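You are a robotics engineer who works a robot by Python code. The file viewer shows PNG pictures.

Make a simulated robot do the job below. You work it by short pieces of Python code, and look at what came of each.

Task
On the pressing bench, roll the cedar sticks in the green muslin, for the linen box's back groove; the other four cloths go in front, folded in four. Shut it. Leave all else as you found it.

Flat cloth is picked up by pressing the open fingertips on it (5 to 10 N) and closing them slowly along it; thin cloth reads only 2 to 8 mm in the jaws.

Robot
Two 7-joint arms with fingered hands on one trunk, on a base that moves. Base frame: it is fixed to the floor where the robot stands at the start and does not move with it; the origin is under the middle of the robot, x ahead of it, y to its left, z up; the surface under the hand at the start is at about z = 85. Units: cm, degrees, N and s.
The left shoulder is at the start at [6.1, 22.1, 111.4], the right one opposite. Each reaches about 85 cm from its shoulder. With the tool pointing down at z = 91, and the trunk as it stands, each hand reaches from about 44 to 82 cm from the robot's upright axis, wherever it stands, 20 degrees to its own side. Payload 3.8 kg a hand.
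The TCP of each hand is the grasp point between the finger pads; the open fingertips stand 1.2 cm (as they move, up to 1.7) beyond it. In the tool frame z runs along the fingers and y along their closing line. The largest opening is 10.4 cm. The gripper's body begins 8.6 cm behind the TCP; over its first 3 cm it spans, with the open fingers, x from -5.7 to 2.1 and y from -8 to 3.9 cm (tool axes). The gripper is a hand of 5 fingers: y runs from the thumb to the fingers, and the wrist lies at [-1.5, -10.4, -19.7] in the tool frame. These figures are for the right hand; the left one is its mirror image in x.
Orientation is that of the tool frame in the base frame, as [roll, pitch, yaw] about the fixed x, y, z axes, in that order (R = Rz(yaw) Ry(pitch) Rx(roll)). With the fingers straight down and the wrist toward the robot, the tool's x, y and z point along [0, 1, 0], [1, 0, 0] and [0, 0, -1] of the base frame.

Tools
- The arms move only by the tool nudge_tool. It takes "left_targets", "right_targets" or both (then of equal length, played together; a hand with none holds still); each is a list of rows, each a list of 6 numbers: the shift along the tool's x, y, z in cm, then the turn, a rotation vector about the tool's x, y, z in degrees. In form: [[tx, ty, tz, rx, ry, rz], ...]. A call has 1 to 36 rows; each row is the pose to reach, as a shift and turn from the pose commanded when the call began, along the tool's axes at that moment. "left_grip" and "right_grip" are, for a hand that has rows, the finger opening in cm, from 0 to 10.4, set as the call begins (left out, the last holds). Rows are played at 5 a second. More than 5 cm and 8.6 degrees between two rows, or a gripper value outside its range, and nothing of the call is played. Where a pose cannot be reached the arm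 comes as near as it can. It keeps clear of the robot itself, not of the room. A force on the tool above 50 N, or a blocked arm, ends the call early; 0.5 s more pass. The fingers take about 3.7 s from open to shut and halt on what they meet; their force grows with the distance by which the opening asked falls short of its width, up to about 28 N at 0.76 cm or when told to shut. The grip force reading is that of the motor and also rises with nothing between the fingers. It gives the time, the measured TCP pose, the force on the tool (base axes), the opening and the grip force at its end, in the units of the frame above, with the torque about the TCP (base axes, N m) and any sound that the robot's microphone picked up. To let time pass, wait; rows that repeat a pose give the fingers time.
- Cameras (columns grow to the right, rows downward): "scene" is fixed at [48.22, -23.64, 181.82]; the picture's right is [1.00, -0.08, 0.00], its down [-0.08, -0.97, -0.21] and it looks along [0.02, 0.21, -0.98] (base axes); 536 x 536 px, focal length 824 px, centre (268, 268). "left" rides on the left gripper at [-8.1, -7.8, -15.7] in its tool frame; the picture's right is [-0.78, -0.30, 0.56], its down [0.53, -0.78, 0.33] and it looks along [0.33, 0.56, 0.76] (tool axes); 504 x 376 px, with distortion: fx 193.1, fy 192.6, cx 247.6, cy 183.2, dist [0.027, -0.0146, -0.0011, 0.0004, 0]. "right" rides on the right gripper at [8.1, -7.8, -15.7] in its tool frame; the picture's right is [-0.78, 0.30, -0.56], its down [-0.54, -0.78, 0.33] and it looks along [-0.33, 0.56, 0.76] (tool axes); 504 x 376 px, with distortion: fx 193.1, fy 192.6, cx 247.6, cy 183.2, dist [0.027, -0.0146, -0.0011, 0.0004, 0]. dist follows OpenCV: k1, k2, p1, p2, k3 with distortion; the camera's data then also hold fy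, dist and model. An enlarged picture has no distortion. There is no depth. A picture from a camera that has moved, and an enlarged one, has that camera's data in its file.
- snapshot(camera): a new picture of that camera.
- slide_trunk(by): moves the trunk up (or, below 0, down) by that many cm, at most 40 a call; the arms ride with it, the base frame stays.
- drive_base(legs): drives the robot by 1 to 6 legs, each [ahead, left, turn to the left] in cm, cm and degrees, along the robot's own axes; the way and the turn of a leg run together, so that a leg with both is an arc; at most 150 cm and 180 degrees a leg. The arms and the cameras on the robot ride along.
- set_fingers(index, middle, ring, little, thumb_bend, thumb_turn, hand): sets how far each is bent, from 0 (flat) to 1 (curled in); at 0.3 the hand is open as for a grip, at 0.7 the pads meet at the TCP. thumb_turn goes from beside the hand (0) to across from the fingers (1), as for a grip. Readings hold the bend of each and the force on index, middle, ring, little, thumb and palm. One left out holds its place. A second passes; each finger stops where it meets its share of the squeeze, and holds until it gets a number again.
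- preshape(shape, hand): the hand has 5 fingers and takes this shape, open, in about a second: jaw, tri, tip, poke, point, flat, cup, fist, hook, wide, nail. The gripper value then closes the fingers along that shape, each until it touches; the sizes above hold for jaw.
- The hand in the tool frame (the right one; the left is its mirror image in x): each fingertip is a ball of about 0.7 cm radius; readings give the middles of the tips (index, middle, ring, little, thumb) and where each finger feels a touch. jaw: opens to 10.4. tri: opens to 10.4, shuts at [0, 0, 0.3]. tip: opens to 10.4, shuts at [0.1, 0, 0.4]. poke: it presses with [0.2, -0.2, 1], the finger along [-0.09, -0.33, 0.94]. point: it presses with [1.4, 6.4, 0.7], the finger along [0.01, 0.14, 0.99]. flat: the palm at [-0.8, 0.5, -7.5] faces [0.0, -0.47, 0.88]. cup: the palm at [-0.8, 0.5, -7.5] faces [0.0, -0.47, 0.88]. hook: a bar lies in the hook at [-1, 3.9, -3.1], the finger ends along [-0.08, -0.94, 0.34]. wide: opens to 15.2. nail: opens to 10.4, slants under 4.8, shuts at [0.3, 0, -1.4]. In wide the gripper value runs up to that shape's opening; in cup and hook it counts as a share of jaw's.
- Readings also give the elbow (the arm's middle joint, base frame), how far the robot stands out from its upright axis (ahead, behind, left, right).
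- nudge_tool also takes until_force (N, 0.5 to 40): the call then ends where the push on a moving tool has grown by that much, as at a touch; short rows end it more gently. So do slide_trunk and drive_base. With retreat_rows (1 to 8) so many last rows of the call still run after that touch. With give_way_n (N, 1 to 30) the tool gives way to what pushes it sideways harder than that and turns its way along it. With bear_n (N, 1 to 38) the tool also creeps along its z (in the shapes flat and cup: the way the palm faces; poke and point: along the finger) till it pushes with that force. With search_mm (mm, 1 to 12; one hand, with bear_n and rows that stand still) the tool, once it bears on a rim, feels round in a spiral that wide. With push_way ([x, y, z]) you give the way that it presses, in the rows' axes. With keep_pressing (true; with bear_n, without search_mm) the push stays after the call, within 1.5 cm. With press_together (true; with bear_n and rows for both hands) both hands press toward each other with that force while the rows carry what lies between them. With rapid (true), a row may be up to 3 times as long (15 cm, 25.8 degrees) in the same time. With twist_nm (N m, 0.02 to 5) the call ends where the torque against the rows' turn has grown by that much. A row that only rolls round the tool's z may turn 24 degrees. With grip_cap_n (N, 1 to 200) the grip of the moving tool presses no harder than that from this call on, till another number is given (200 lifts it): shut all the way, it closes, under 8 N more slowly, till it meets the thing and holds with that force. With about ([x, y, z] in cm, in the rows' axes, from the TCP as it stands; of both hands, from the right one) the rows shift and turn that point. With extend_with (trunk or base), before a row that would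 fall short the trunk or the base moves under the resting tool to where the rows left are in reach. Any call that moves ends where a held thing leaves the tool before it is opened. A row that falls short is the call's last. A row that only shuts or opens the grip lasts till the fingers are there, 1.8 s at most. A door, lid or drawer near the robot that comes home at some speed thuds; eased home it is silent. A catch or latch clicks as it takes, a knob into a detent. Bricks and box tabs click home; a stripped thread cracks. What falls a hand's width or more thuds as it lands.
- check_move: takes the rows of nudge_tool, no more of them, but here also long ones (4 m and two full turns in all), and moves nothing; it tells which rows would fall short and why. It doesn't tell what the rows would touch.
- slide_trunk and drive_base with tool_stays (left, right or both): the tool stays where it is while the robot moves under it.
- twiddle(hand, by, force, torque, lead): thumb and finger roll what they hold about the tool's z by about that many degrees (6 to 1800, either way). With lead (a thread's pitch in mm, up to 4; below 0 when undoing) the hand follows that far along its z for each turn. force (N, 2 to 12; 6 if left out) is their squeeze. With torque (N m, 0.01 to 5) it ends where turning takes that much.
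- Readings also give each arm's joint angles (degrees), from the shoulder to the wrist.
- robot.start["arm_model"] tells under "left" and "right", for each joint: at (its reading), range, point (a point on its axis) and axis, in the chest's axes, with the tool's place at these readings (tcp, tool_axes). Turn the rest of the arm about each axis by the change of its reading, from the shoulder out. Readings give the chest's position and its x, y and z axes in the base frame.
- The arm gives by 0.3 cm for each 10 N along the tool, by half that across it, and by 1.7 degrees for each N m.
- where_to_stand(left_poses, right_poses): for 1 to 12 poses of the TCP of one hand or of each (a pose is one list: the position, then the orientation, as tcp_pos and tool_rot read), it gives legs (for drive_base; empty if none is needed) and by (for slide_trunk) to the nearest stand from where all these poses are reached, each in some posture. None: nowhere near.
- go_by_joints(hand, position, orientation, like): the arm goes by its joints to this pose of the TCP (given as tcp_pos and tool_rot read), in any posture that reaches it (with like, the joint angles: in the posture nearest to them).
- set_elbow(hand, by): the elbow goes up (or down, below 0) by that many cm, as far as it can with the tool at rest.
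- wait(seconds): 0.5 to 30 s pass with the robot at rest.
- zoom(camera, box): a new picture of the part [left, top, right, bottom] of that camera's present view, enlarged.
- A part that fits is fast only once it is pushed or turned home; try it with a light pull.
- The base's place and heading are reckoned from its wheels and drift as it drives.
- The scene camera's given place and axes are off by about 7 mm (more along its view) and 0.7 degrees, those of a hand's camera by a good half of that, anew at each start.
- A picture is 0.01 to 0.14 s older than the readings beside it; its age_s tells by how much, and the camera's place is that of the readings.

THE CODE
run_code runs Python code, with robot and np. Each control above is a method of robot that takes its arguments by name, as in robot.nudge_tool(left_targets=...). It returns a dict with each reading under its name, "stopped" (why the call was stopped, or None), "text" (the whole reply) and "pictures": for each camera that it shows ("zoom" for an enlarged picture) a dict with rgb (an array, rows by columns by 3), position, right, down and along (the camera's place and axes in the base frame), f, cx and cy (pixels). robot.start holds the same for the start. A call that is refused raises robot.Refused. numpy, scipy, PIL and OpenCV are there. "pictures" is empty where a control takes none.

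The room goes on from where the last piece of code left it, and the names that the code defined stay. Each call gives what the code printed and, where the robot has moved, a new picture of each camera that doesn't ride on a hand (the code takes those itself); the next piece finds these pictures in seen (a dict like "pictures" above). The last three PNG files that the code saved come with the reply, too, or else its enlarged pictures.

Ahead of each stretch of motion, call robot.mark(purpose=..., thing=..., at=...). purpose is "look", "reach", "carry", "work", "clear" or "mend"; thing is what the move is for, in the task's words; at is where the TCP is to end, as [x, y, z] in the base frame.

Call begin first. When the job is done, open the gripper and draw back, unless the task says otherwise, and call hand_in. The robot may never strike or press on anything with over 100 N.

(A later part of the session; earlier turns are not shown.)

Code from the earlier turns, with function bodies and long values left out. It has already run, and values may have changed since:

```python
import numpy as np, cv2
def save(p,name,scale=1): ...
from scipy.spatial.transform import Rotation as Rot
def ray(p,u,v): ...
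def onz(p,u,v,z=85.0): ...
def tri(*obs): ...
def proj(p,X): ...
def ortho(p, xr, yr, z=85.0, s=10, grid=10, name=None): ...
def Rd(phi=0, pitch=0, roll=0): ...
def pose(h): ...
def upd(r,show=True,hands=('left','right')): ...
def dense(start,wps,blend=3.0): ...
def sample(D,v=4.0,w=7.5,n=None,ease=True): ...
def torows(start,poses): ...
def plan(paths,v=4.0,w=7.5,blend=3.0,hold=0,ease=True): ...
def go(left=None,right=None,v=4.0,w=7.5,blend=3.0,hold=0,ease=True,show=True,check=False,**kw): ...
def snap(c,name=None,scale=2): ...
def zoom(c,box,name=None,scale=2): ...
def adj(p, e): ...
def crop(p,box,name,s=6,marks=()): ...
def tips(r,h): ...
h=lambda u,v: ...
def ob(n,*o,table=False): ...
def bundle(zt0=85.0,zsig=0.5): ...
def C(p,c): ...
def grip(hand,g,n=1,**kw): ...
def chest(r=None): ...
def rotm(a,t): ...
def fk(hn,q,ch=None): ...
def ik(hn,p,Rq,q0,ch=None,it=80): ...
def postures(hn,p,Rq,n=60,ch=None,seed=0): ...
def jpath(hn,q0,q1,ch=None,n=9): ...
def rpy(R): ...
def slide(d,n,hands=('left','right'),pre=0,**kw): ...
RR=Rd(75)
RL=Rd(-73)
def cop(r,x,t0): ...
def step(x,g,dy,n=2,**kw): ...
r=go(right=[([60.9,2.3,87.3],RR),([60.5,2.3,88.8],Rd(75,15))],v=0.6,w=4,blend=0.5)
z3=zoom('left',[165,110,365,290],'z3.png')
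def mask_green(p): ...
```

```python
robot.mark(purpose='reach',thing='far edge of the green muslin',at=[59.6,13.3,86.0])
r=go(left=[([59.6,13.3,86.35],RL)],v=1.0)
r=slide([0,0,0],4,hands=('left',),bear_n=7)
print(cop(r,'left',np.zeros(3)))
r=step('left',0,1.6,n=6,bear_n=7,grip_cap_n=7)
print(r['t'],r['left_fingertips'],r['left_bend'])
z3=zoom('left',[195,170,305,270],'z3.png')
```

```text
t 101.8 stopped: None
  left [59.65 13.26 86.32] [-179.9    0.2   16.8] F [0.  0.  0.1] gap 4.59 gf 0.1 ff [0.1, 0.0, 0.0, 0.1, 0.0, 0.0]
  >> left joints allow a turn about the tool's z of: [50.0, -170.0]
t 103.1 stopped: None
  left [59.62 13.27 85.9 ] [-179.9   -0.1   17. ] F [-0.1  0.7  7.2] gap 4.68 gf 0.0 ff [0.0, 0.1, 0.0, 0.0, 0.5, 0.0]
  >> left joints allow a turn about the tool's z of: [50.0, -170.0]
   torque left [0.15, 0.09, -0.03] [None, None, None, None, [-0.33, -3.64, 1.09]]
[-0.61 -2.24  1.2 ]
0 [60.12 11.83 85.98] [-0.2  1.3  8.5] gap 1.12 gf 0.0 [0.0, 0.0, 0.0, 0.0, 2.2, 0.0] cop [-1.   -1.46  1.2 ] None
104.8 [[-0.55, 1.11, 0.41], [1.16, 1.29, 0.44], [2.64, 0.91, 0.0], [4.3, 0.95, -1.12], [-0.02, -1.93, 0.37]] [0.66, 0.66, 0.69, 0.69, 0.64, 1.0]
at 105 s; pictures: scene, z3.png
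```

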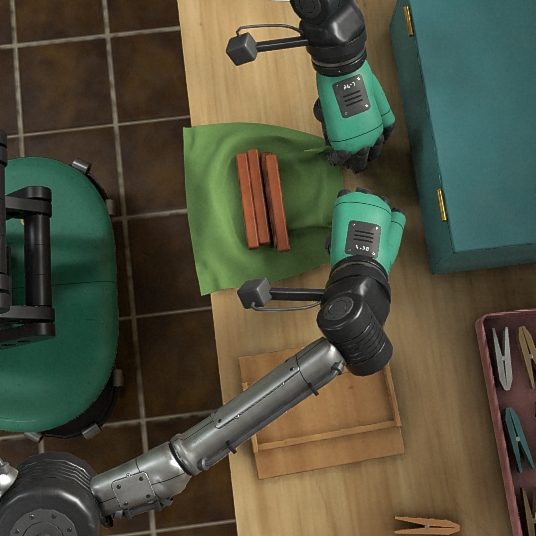

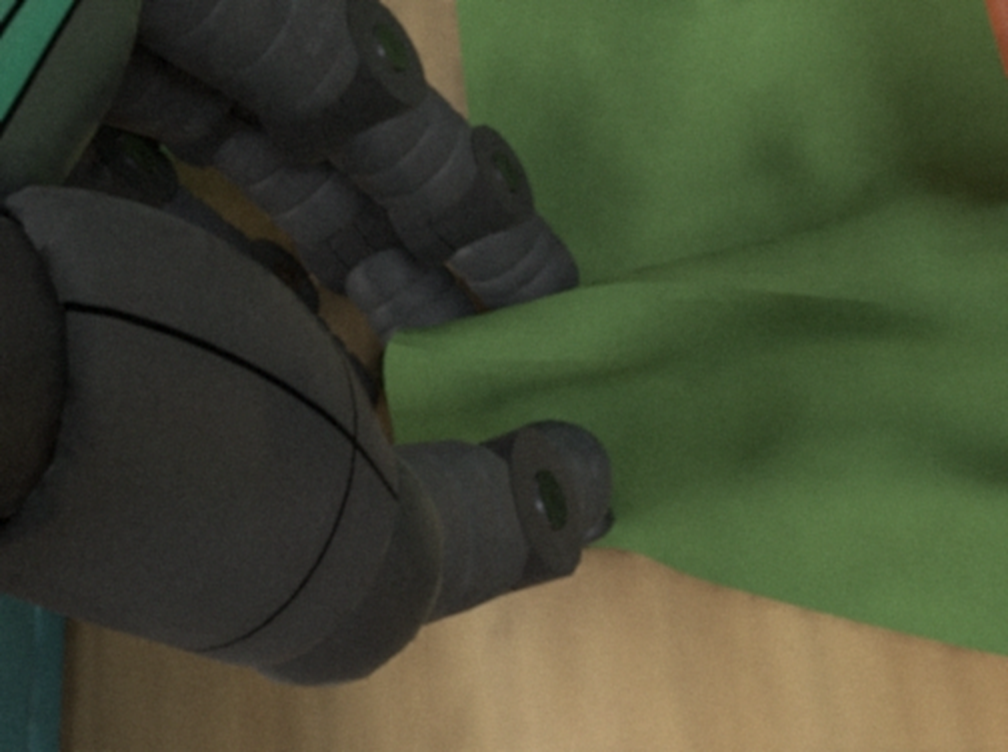

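```python
r=step('left',0,0.3,n=3,bear_n=7,grip_cap_n=7)
print(r['t'],r['left_fingertips'],r['left_bend'])
z3=zoom('left',[195,170,305,270],'z3.png'); z2=zoom('scene',[170,70,410,310],'z2.png')
```

```text
0 [60.18 11.55 85.99] [-0.7  2.2  7.2] gap 0.0 gf 7.3 [0.0, 0.1, 0.0, 0.0, 3.8, 0.0] cop [ 0.18 -1.16  1.2 ] None
107.1 [[-0.78, 0.28, 0.42], [1.0, 0.13, 0.4], [2.77, -0.08, -0.01], [4.13, 0.18, -1.13], [-0.05, -0.91, 0.34]] [0.7, 0.71, 0.72, 0.72, 0.7, 1.0]
at 107 s; pictures: scene, z3.png, z2.png
```

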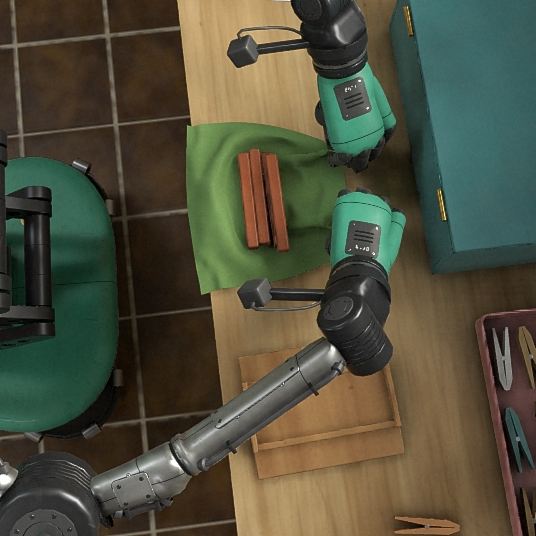

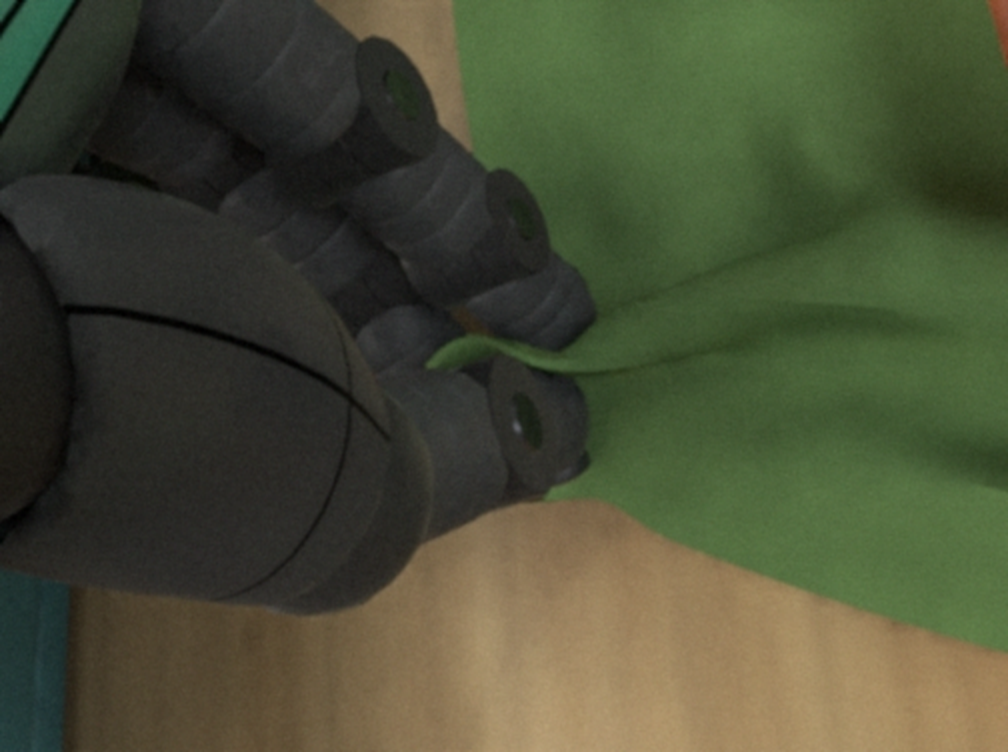

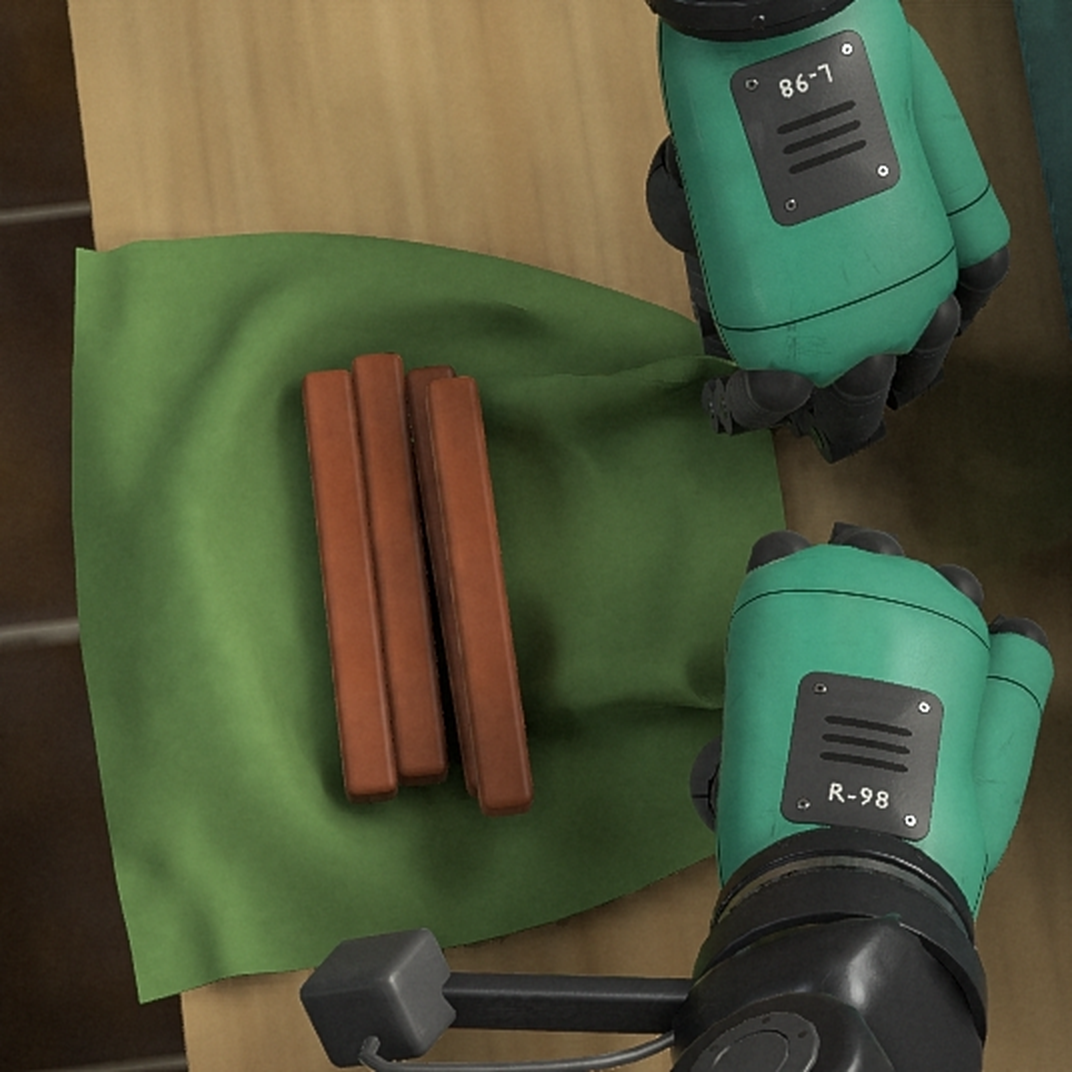

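```python
def Ty(a,R): return Rot.from_euler('y',-a,degrees=True)*R    # a>0: fingers point more forward
pts=[(59.7,88.2,5),(58.0,90.6,15),(55,92.2,27),(52,92.4,38),(49.9,91.0,46),(49.1,89.6,50)]
wr=[([x+0.1,2.2,z],Ty(a,Rd(75,15))) for x,z,a in pts]
wl=[([x-0.5,11.6,z-0.55],Ty(a,Rd(-73,min(15,a*2)))) for x,z,a in pts]
go(left=wl,right=wr,v=1.2,w=5,check=True)
```

```text
15 rows: every row is in reach
left fingertips at the last pose, as now bent (base frame): [[48.4, 11.0, 88.1], [49.5, 11.7, 89.3], [50.2, 12.4, 90.6], [50.2, 12.9, 92.5], [48.9, 12.3, 88.1]]
right fingertips at the last pose, as now bent (base frame): [[49.3, 3.3, 89.4], [50.2, 2.6, 90.4], [50.9, 1.9, 91.7], [51.0, 1.3, 93.7], [49.2, 2.3, 89.8]]
at 107 s; pictures: scene
```

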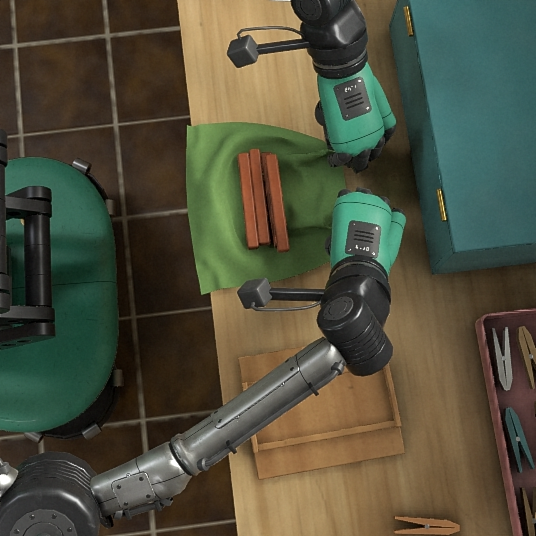

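```python
robot.mark(purpose='work',thing='green muslin, round the cedar sticks',at=[49.1,2.2,88.5])
r=go(left=wl,right=wr,v=1.2,w=5,left_grip=0,right_grip=0,grip_cap_n=28)
z2=zoom('scene',[150,70,390,310],'z2.png'); z1=zoom('right',[130,110,330,290],'z1.png'); z3=zoom('left',[165,110,365,290],'z3.png')
```

```text
t 110.5 stopped: None
  left [48.55 11.59 88.71] [145.8 -46.8  25.5] F [ 0.1 -0.4  0.1] gap 0.0 gf 27.9 ff [0.0, 0.1, 0.1, 0.0, 0.0, 0.1]
  right [49.25  2.2  89.61] [147.8  47.8 157.4] F [-0.1  0.5 -0.2] gap 0.17 gf 28.4 ff [0.0, 0.0, 0.0, 0.0, 0.1, 0.1]
  >> left joints allow a turn about the tool's z of: [60.0, -90.0]
  >> right joints allow a turn about the tool's z of: [70.0, 0.0]
at 111 s; pictures: scene, z2.png, z1.png, z3.png
```

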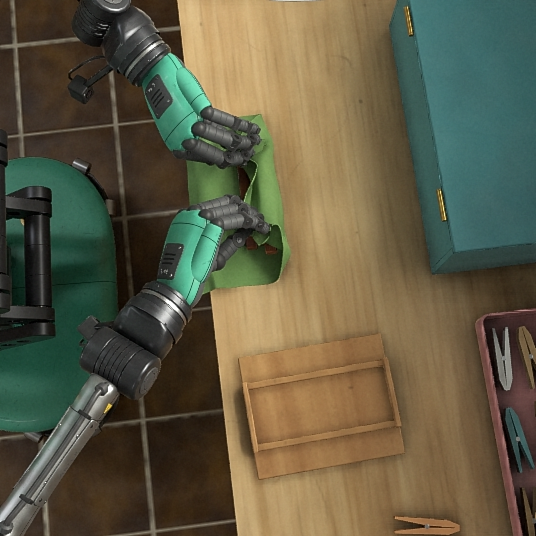

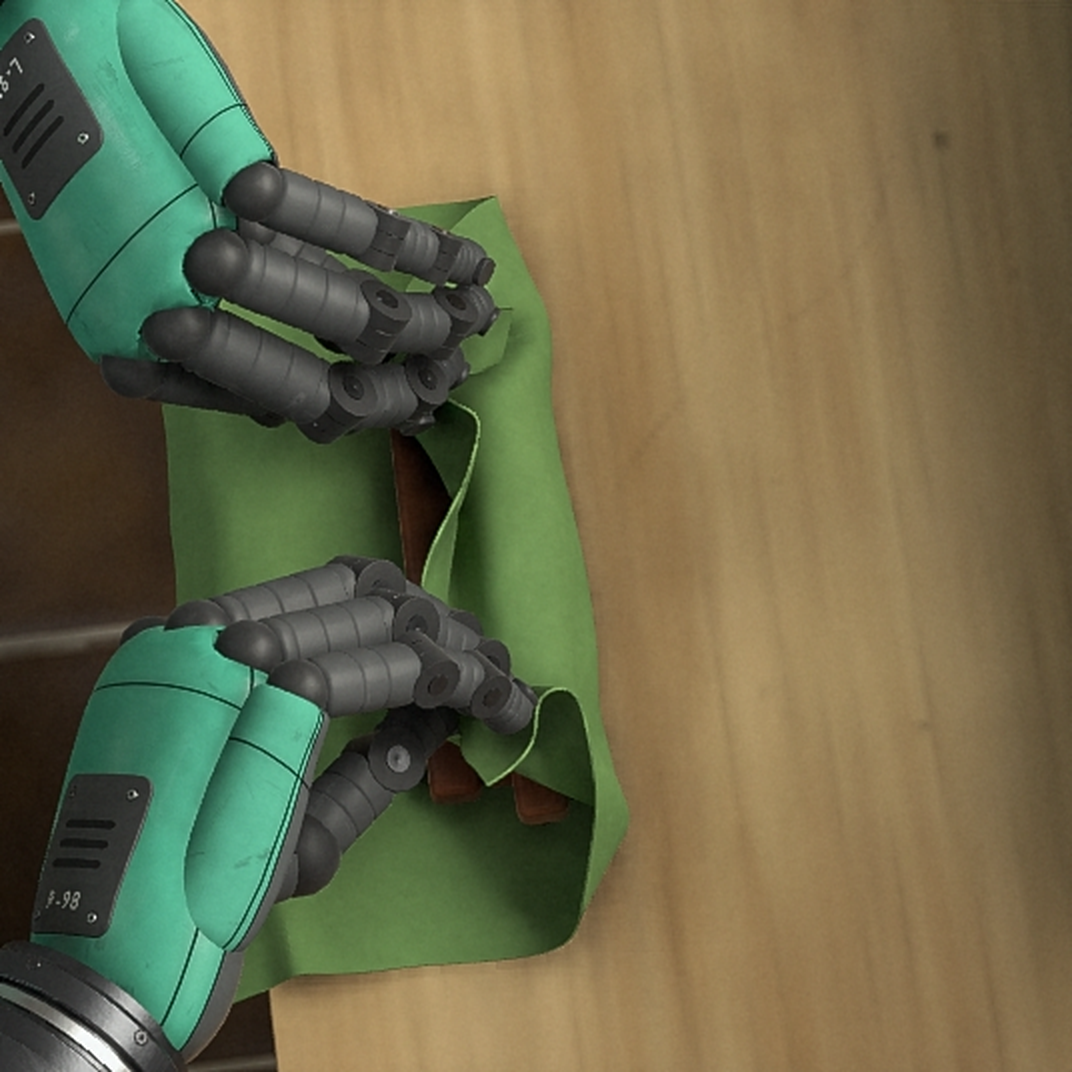

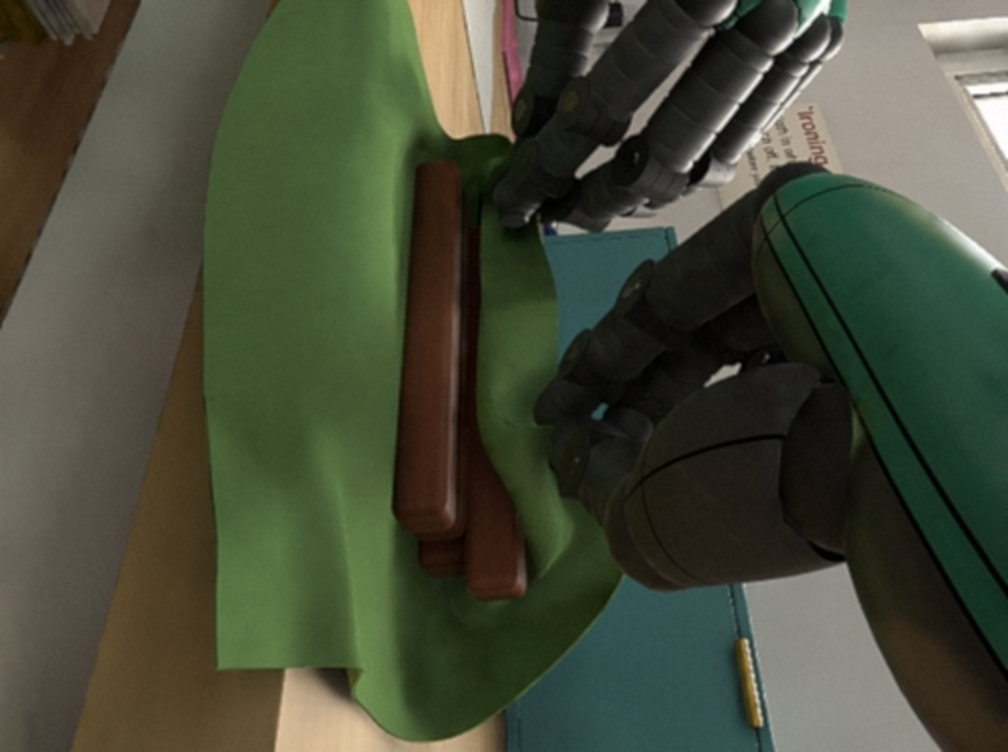

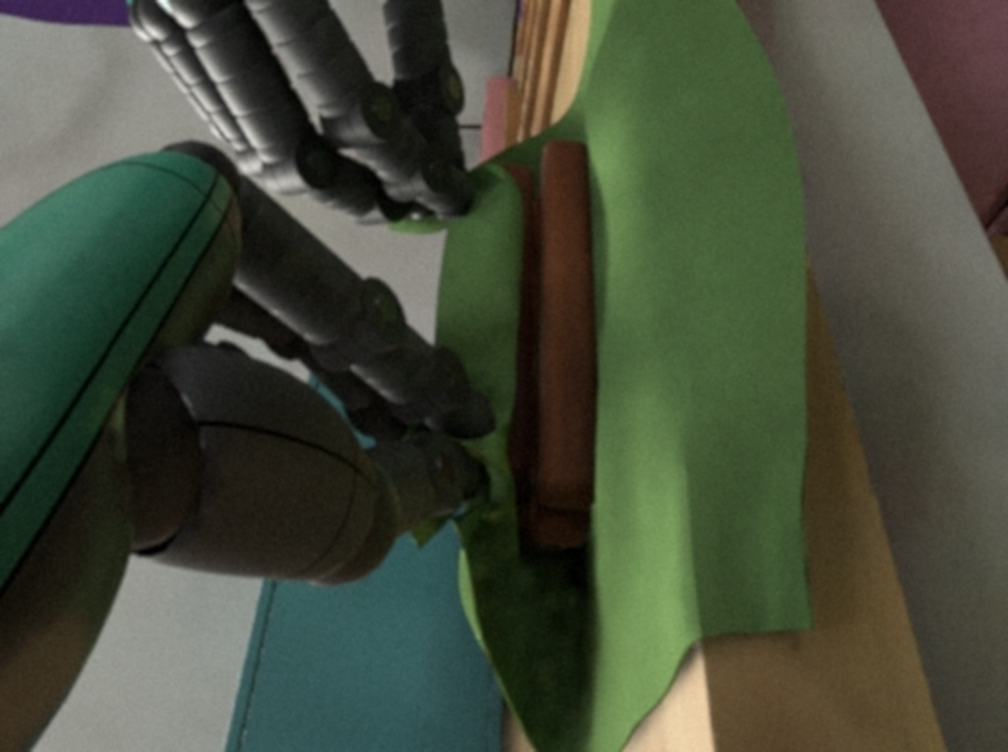

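```python
wr=[([47.8,1.1,88.2],Ty(58,Rd(72,15)))]
wl=[([47.3,11.7,87.6],Ty(58,Rd(-73,15)))]
r=go(left=wl,right=wr,v=0.6,w=3)
z2=zoom('scene',[150,70,390,310],'z2.png'); z1=zoom('right',[130,110,330,290],'z1.png'); z3=zoom('left',[165,110,365,290],'z3.png')
```

```text
t 112.2 stopped: None
  left [47.29 11.65 87.68] [139.6 -54.6  30.2] F [0.4 0.  3.3] gap 0.0 gf 28.0 ff [0.0, 0.0, 0.0, 0.0, 0.0, 0.1]
  right [47.81  1.14 88.2 ] [138.4  53.8 148.3] F [ 0.   0.4 -0.1] gap 0.17 gf 27.7 ff [0.1, 0.0, 0.0, 0.1, 0.0, 0.0]
  >> left joints allow a turn about the tool's z of: [150.0, -60.0]
  >> right joints allow a turn about the tool's z of: [80.0, -10.0]
at 112 s; pictures: scene, z2.png, z1.png, z3.png
```

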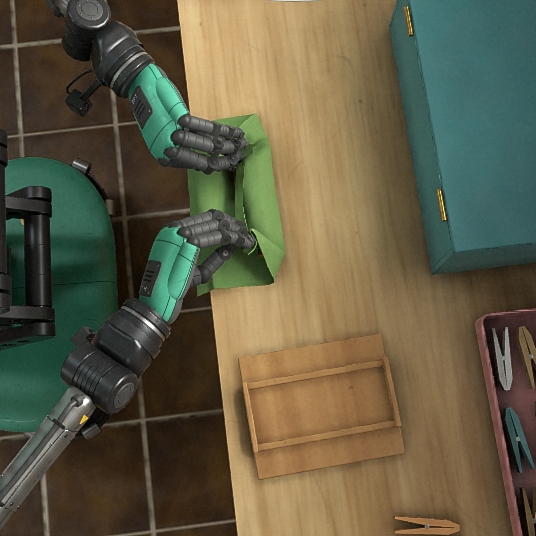

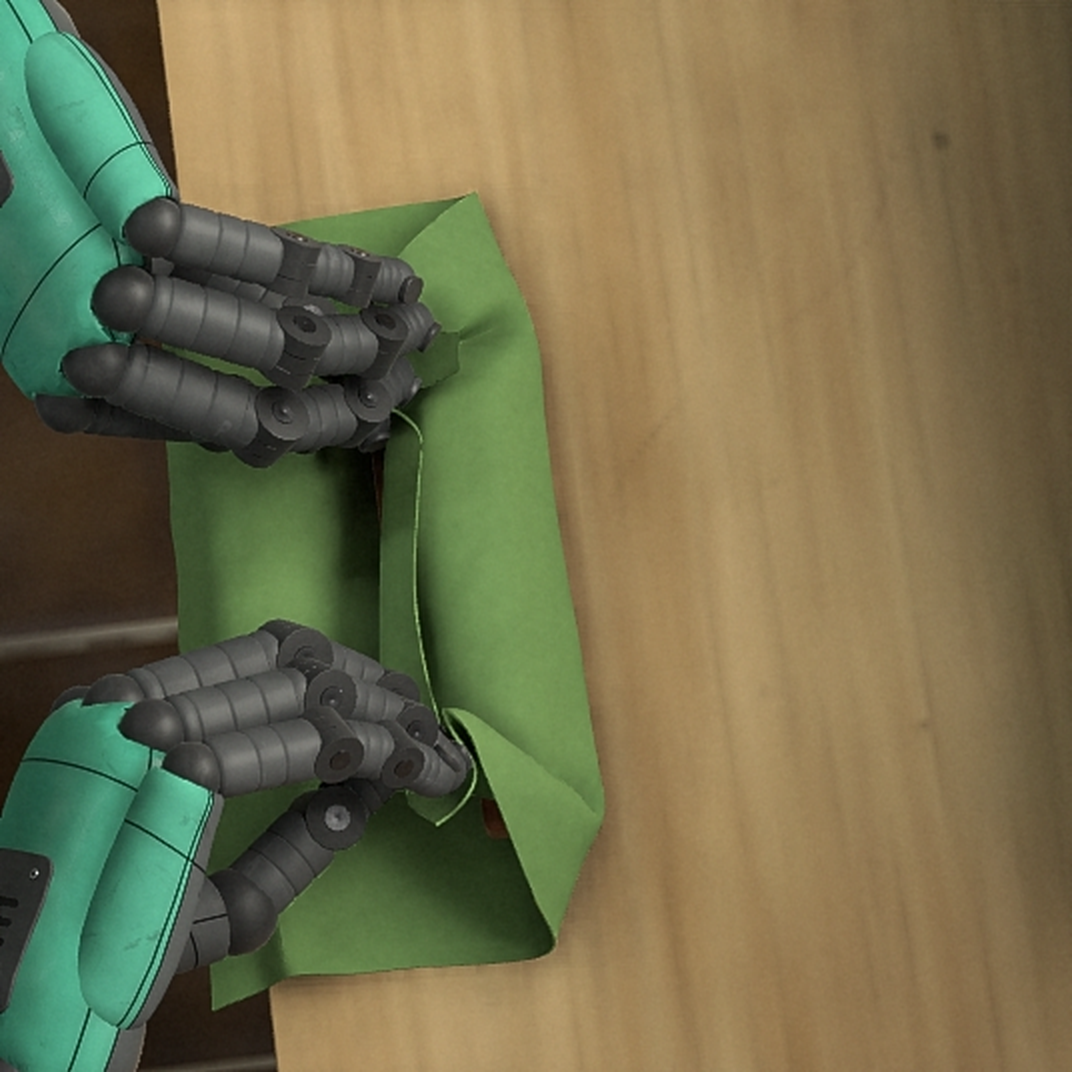

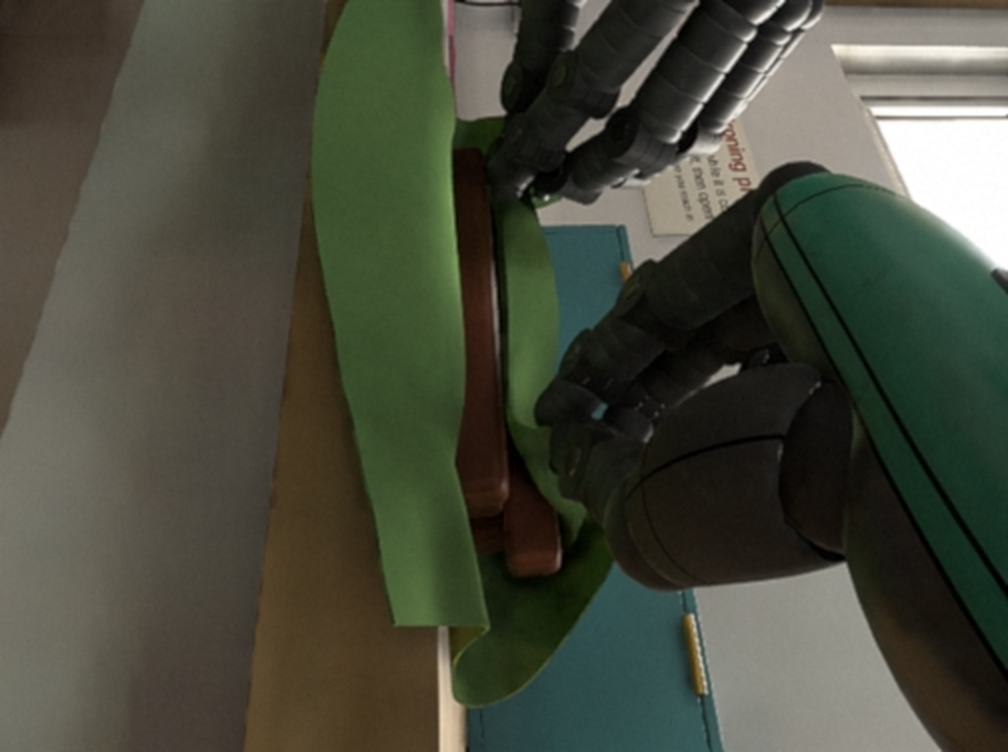

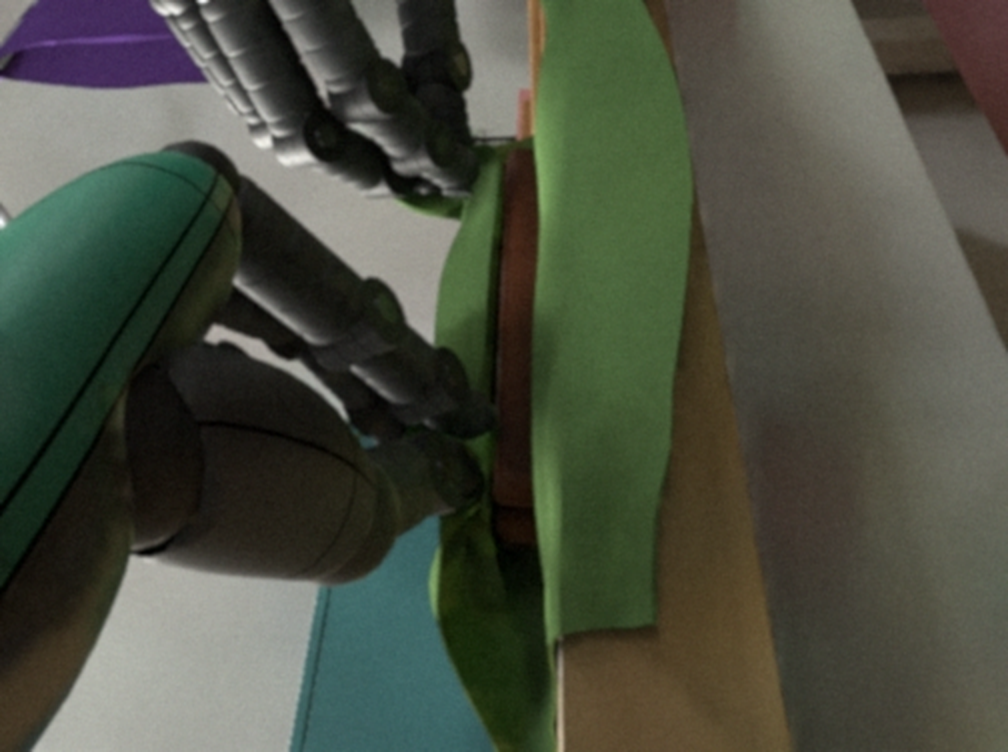

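```python
robot.mark(purpose='clear',thing='green muslin',at=[41,-1,90])
r=go(left=[([47.2,12.0,88.0],Ty(58,Rd(-73,15)))],right=[([47.7,0.8,88.4],Ty(58,Rd(72,15)))],v=0.3,hold=2,ease=False,left_grip=3.0,right_grip=3.0)
r=go(left=[([42.0,14.0,89.5],Ty(55,Rd(-60,12)))],right=[([42.5,-1.2,90.1],Ty(55,Rd(60,12)))],v=1.2)
z2=zoom('scene',[150,70,390,310],'z2.png'); z1=zoom('right',[130,110,330,290],'z1.png'); z3=zoom('left',[165,110,365,290],'z3.png')
```

```text
t 113.4 stopped: None
  left [47.22 11.97 87.88] [140.2 -54.2  29.7] F [ 0.4 -0.4 -0.1] gap 3.16 gf 0.0 ff [0.1, 0.0, 0.0, 0.0, 0.0, 0.1]
  right [47.66  0.79 88.33] [138.6  53.6 148.4] F [-0.2  0.2 -0.2] gap 3.14 gf 0.0 ff [0.0, 0.0, 0.0, 0.0, 0.0, 0.0]
  >> left joints allow a turn about the tool's z of: [150.0, -60.0]
  >> right joints allow a turn about the tool's z of: [80.0, -10.0]
t 115.4 stopped: None
  left [42.01 14.03 89.52] [132.5 -44.9  45. ] F [ 0.2 -0.2 -0.1] gap 3.16 gf 0.0 ff [0.0, 0.0, 0.0, 0.0, 0.0, 0.0]
  right [42.58 -1.2  90.06] [132.9  45.2 135. ] F [-0.2  0.1  0.2] gap 3.11 gf 0.0 ff [0.0, 0.1, 0.1, 0.0, 0.1, 0.0]
  >> left joints allow a turn about the tool's z of: [260.0, -100.0]
  >> right joints allow a turn about the tool's z of: [70.0, -90.0]
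at 115 s; pictures: scene, z2.png, z1.png, z3.png
```

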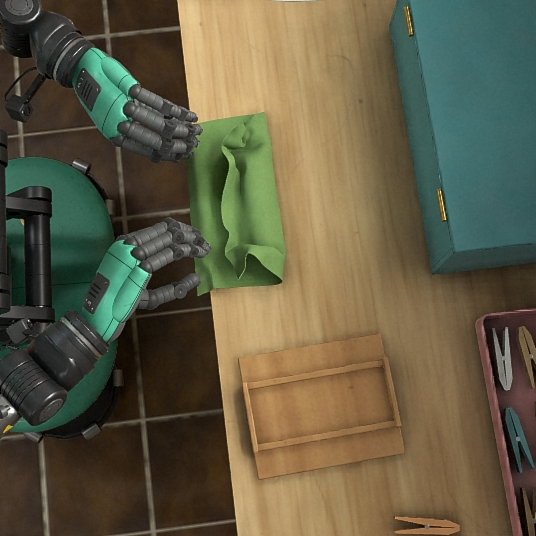

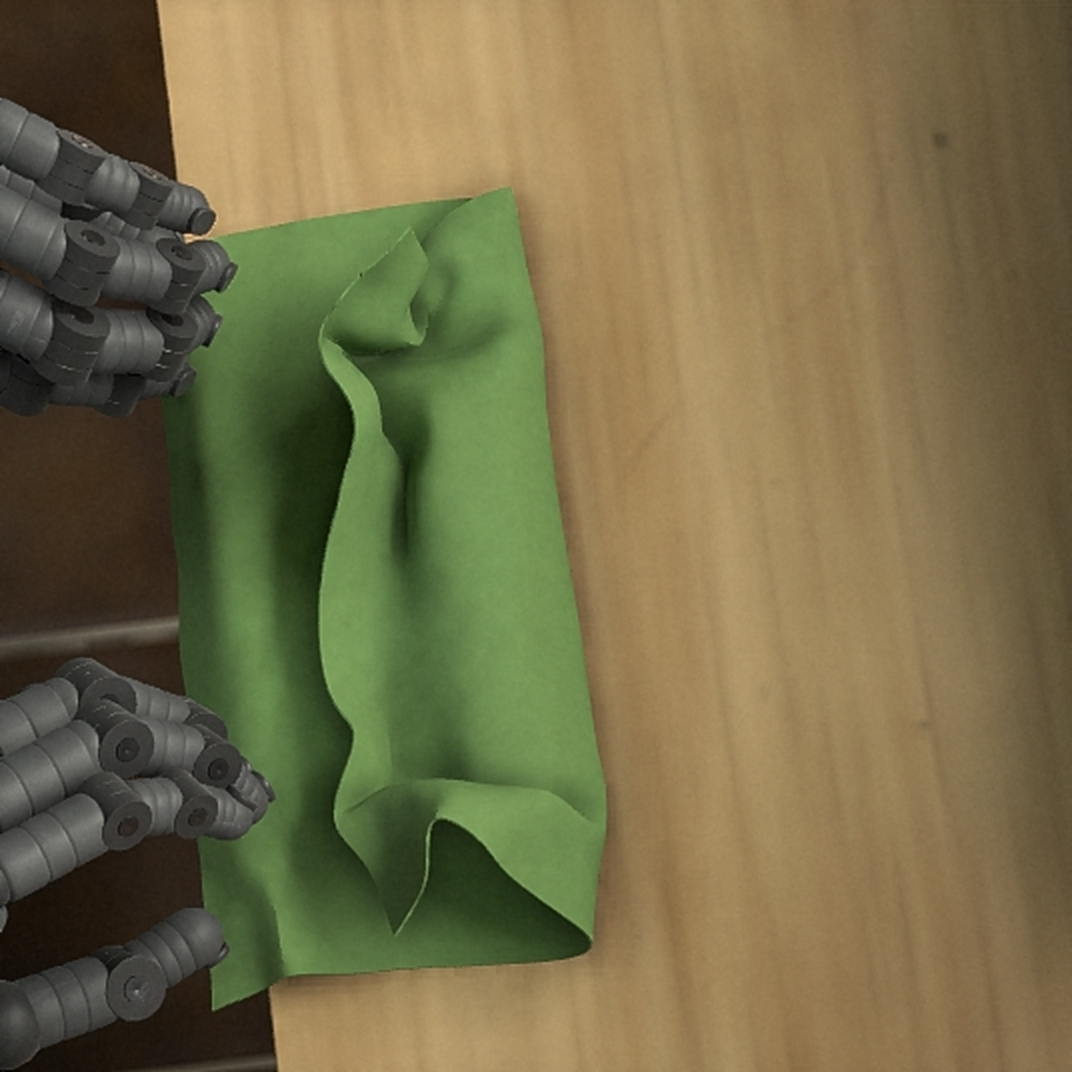

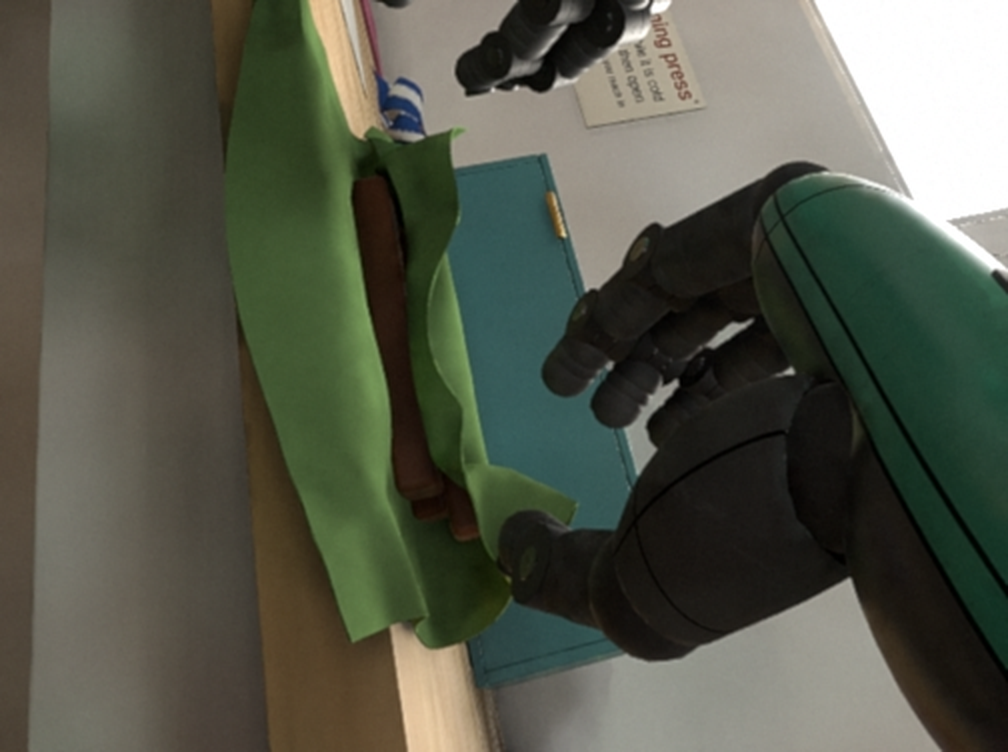

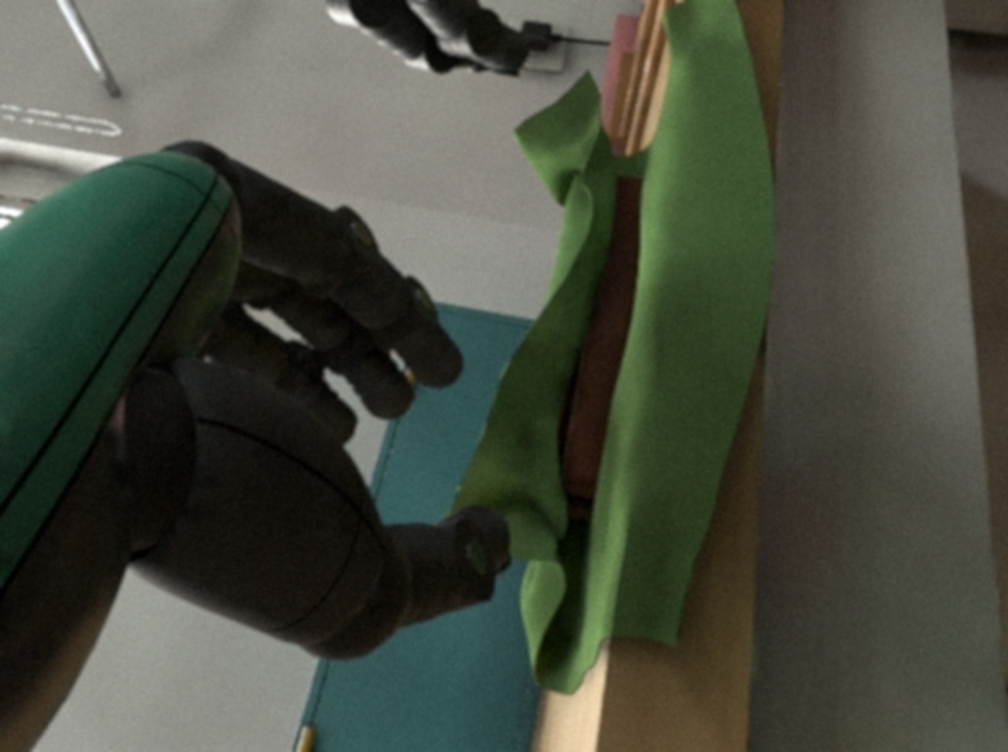

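```python
ql=C(z3,'left'); qr=C(z1,'right'); cs=C(z2,'scene')
print('inner R corner',tri((cs,*h(398,935)),(qr,*h(579,505)),(ql,*h(515,131))))
print('inner L peak',tri((cs,*h(320,340)),(qr,*h(463,131)),(ql,*h(456,490))))
print('near R corner',tri((cs,*h(212,1011)),(qr,*h(353,642))))
print('near L corner',tri((qr,*h(255,0)),(ql,*h(677,646))))
def epi(pa,uv,pb,zs):
    return [(z,onz(pa,*h(*uv),z).round(1),(np.array(proj(pb,onz(pa,*h(*uv),z)))*2).round(0)) for z in zs]
for uv in [(319,620),(345,480),(352,740)]:
    print(uv); [print('  ',e) for e in epi(cs,uv,qr,(87,88,89))]
for uv in [(178,580),(168,450),(203,880),(192,720)]:
    print(uv); [print('  ',e) for e in epi(cs,uv,qr,(82,83,84,85))]
print('far side',[onz(cs,*h(*uv),86.8) for uv in [(512,188),(545,380),(572,580),(605,800),(592,945)]])
```

```text
inner R corner (array([48.15, -2.21, 90.55]), [1.84, 1.01, 1.05])
inner L peak (array([47.13, 12.89, 89.5 ]), [0.57, 0.39, 0.67])
near R corner (array([42.61, -4.35, 84.86]), [0.16, 0.16])
near L corner (array([43.83, 16.72, 83.5 ]), [0.23, 0.23])
(319, 620)
   (87, array([46.2,  5.4, 87. ]), array([410., 306.]))
   (88, array([46.3,  5.1, 88. ]), array([444., 309.]))
   (89, array([46.3,  4.8, 89. ]), array([478., 312.]))
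(345, 480)
   (87, array([47.2,  9.3, 87. ]), array([397., 220.]))
   (88, array([47.2,  9. , 88. ]), array([428., 224.]))
   (89, array([47.2,  8.6, 89. ]), array([460., 227.]))
(352, 740)
   (87, array([46.9,  2.1, 87. ]), array([429., 415.]))
   (88, array([46.9,  1.8, 88. ]), array([464., 417.]))
   (89, array([46.9,  1.5, 89. ]), array([499., 419.]))
(178, 580)
   (82, array([42.3,  8.4, 82. ]), array([190., 176.]))
   (83, array([42.3,  8.1, 83. ]), array([229., 181.]))
   (84, array([42.4,  7.8, 84. ]), array([269., 186.]))
   (85, array([42.4,  7.5, 85. ]), array([308., 191.]))
(168, 450)
   (82, array([42.2, 12.3, 82. ]), array([186.,  69.]))
   (83, array([42.3, 12. , 83. ]), array([223.,  75.]))
   (84, array([42.3, 11.6, 84. ]), array([259.,  80.]))
   (85, array([42.4, 11.2, 85. ]), array([296.,  86.]))
(203, 880)
   (82, array([42.4, -0.3, 82. ]), array([202., 490.]))
   (83, array([42.5, -0.5, 83. ]), array([249., 491.]))
   (84, array([42.6, -0.7, 84. ]), array([296., 492.]))
   (85, array([42.6, -1. , 85. ]), array([342., 493.]))
(192, 720)
   (82, array([42.4,  4.3, 82. ]), array([196., 311.]))
   (83, array([42.5,  4.1, 83. ]), array([239., 315.]))
   (84, array([42.5,  3.8, 84. ]), array([281., 318.]))
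   (85, array([42.6,  3.5, 85. ]), array([323., 321.]))
far side [array([52.35, 17.46, 86.8 ]), array([52.8 , 11.83, 86.8 ]), array([53.07,  6.11, 86.8 ]), array([53.44, -0.02, 86.8 ]), array([52.77, -3.9 , 86.8 ])]
at 115 s; pictures: none, as the robot has not moved
```

```python
RR=Rd(24,45); RL=Rd(-22,42)
gR=np.array([47.5,2.4,87.95]); gL=np.array([47.3,11.4,88.1])
robot.mark(purpose='reach',thing='inner hem of the green muslin',at=list(gR))
wl=[(gL-RL.apply([0,0,3.2]),RL)]; wr=[(gR-RR.apply([0,0,3.2]),RR)]
r=go(left=wl,right=wr,v=1.5,w=6,left_grip=2.4,right_grip=2.4)
print(r['left_joint angles'],r['right_joint angles'])
z2=zoom('scene',[150,70,390,310],'z2.png'); z1b=zoom('right',[130,110,330,290],'z1.png'); z3b=zoom('left',[165,110,365,290],'z3.png')
```

```text
t 117.8 stopped: None
  left [45.28 12.29 90.43] [138.2  -0.2  68.3] F [ 0.6 -0.2  0. ] gap 2.35 gf 0.1 ff [0.0, 0.0, 0.0, 0.0, 0.0, 0.0]
  right [45.39  1.5  90.29] [134.9   0.  114.3] F [-0.3  0.   0.3] gap 2.3 gf 0.1 ff [0.0, 0.1, 0.1, 0.0, 0.1, 0.0]
  >> left joints allow a turn about the tool's z of: [330.0, -60.0]
  >> right joints allow a turn about the tool's z of: [0.0, -300.0]
[19.2, 35.0, -47.5, 139.4, -22.1, -55.4, 49.6] [-13.9, 12.3, -6.4, 143.6, 24.3, -36.6, -13.2]
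at 118 s; pictures: scene, z2.png, z1.png, z3.png
```

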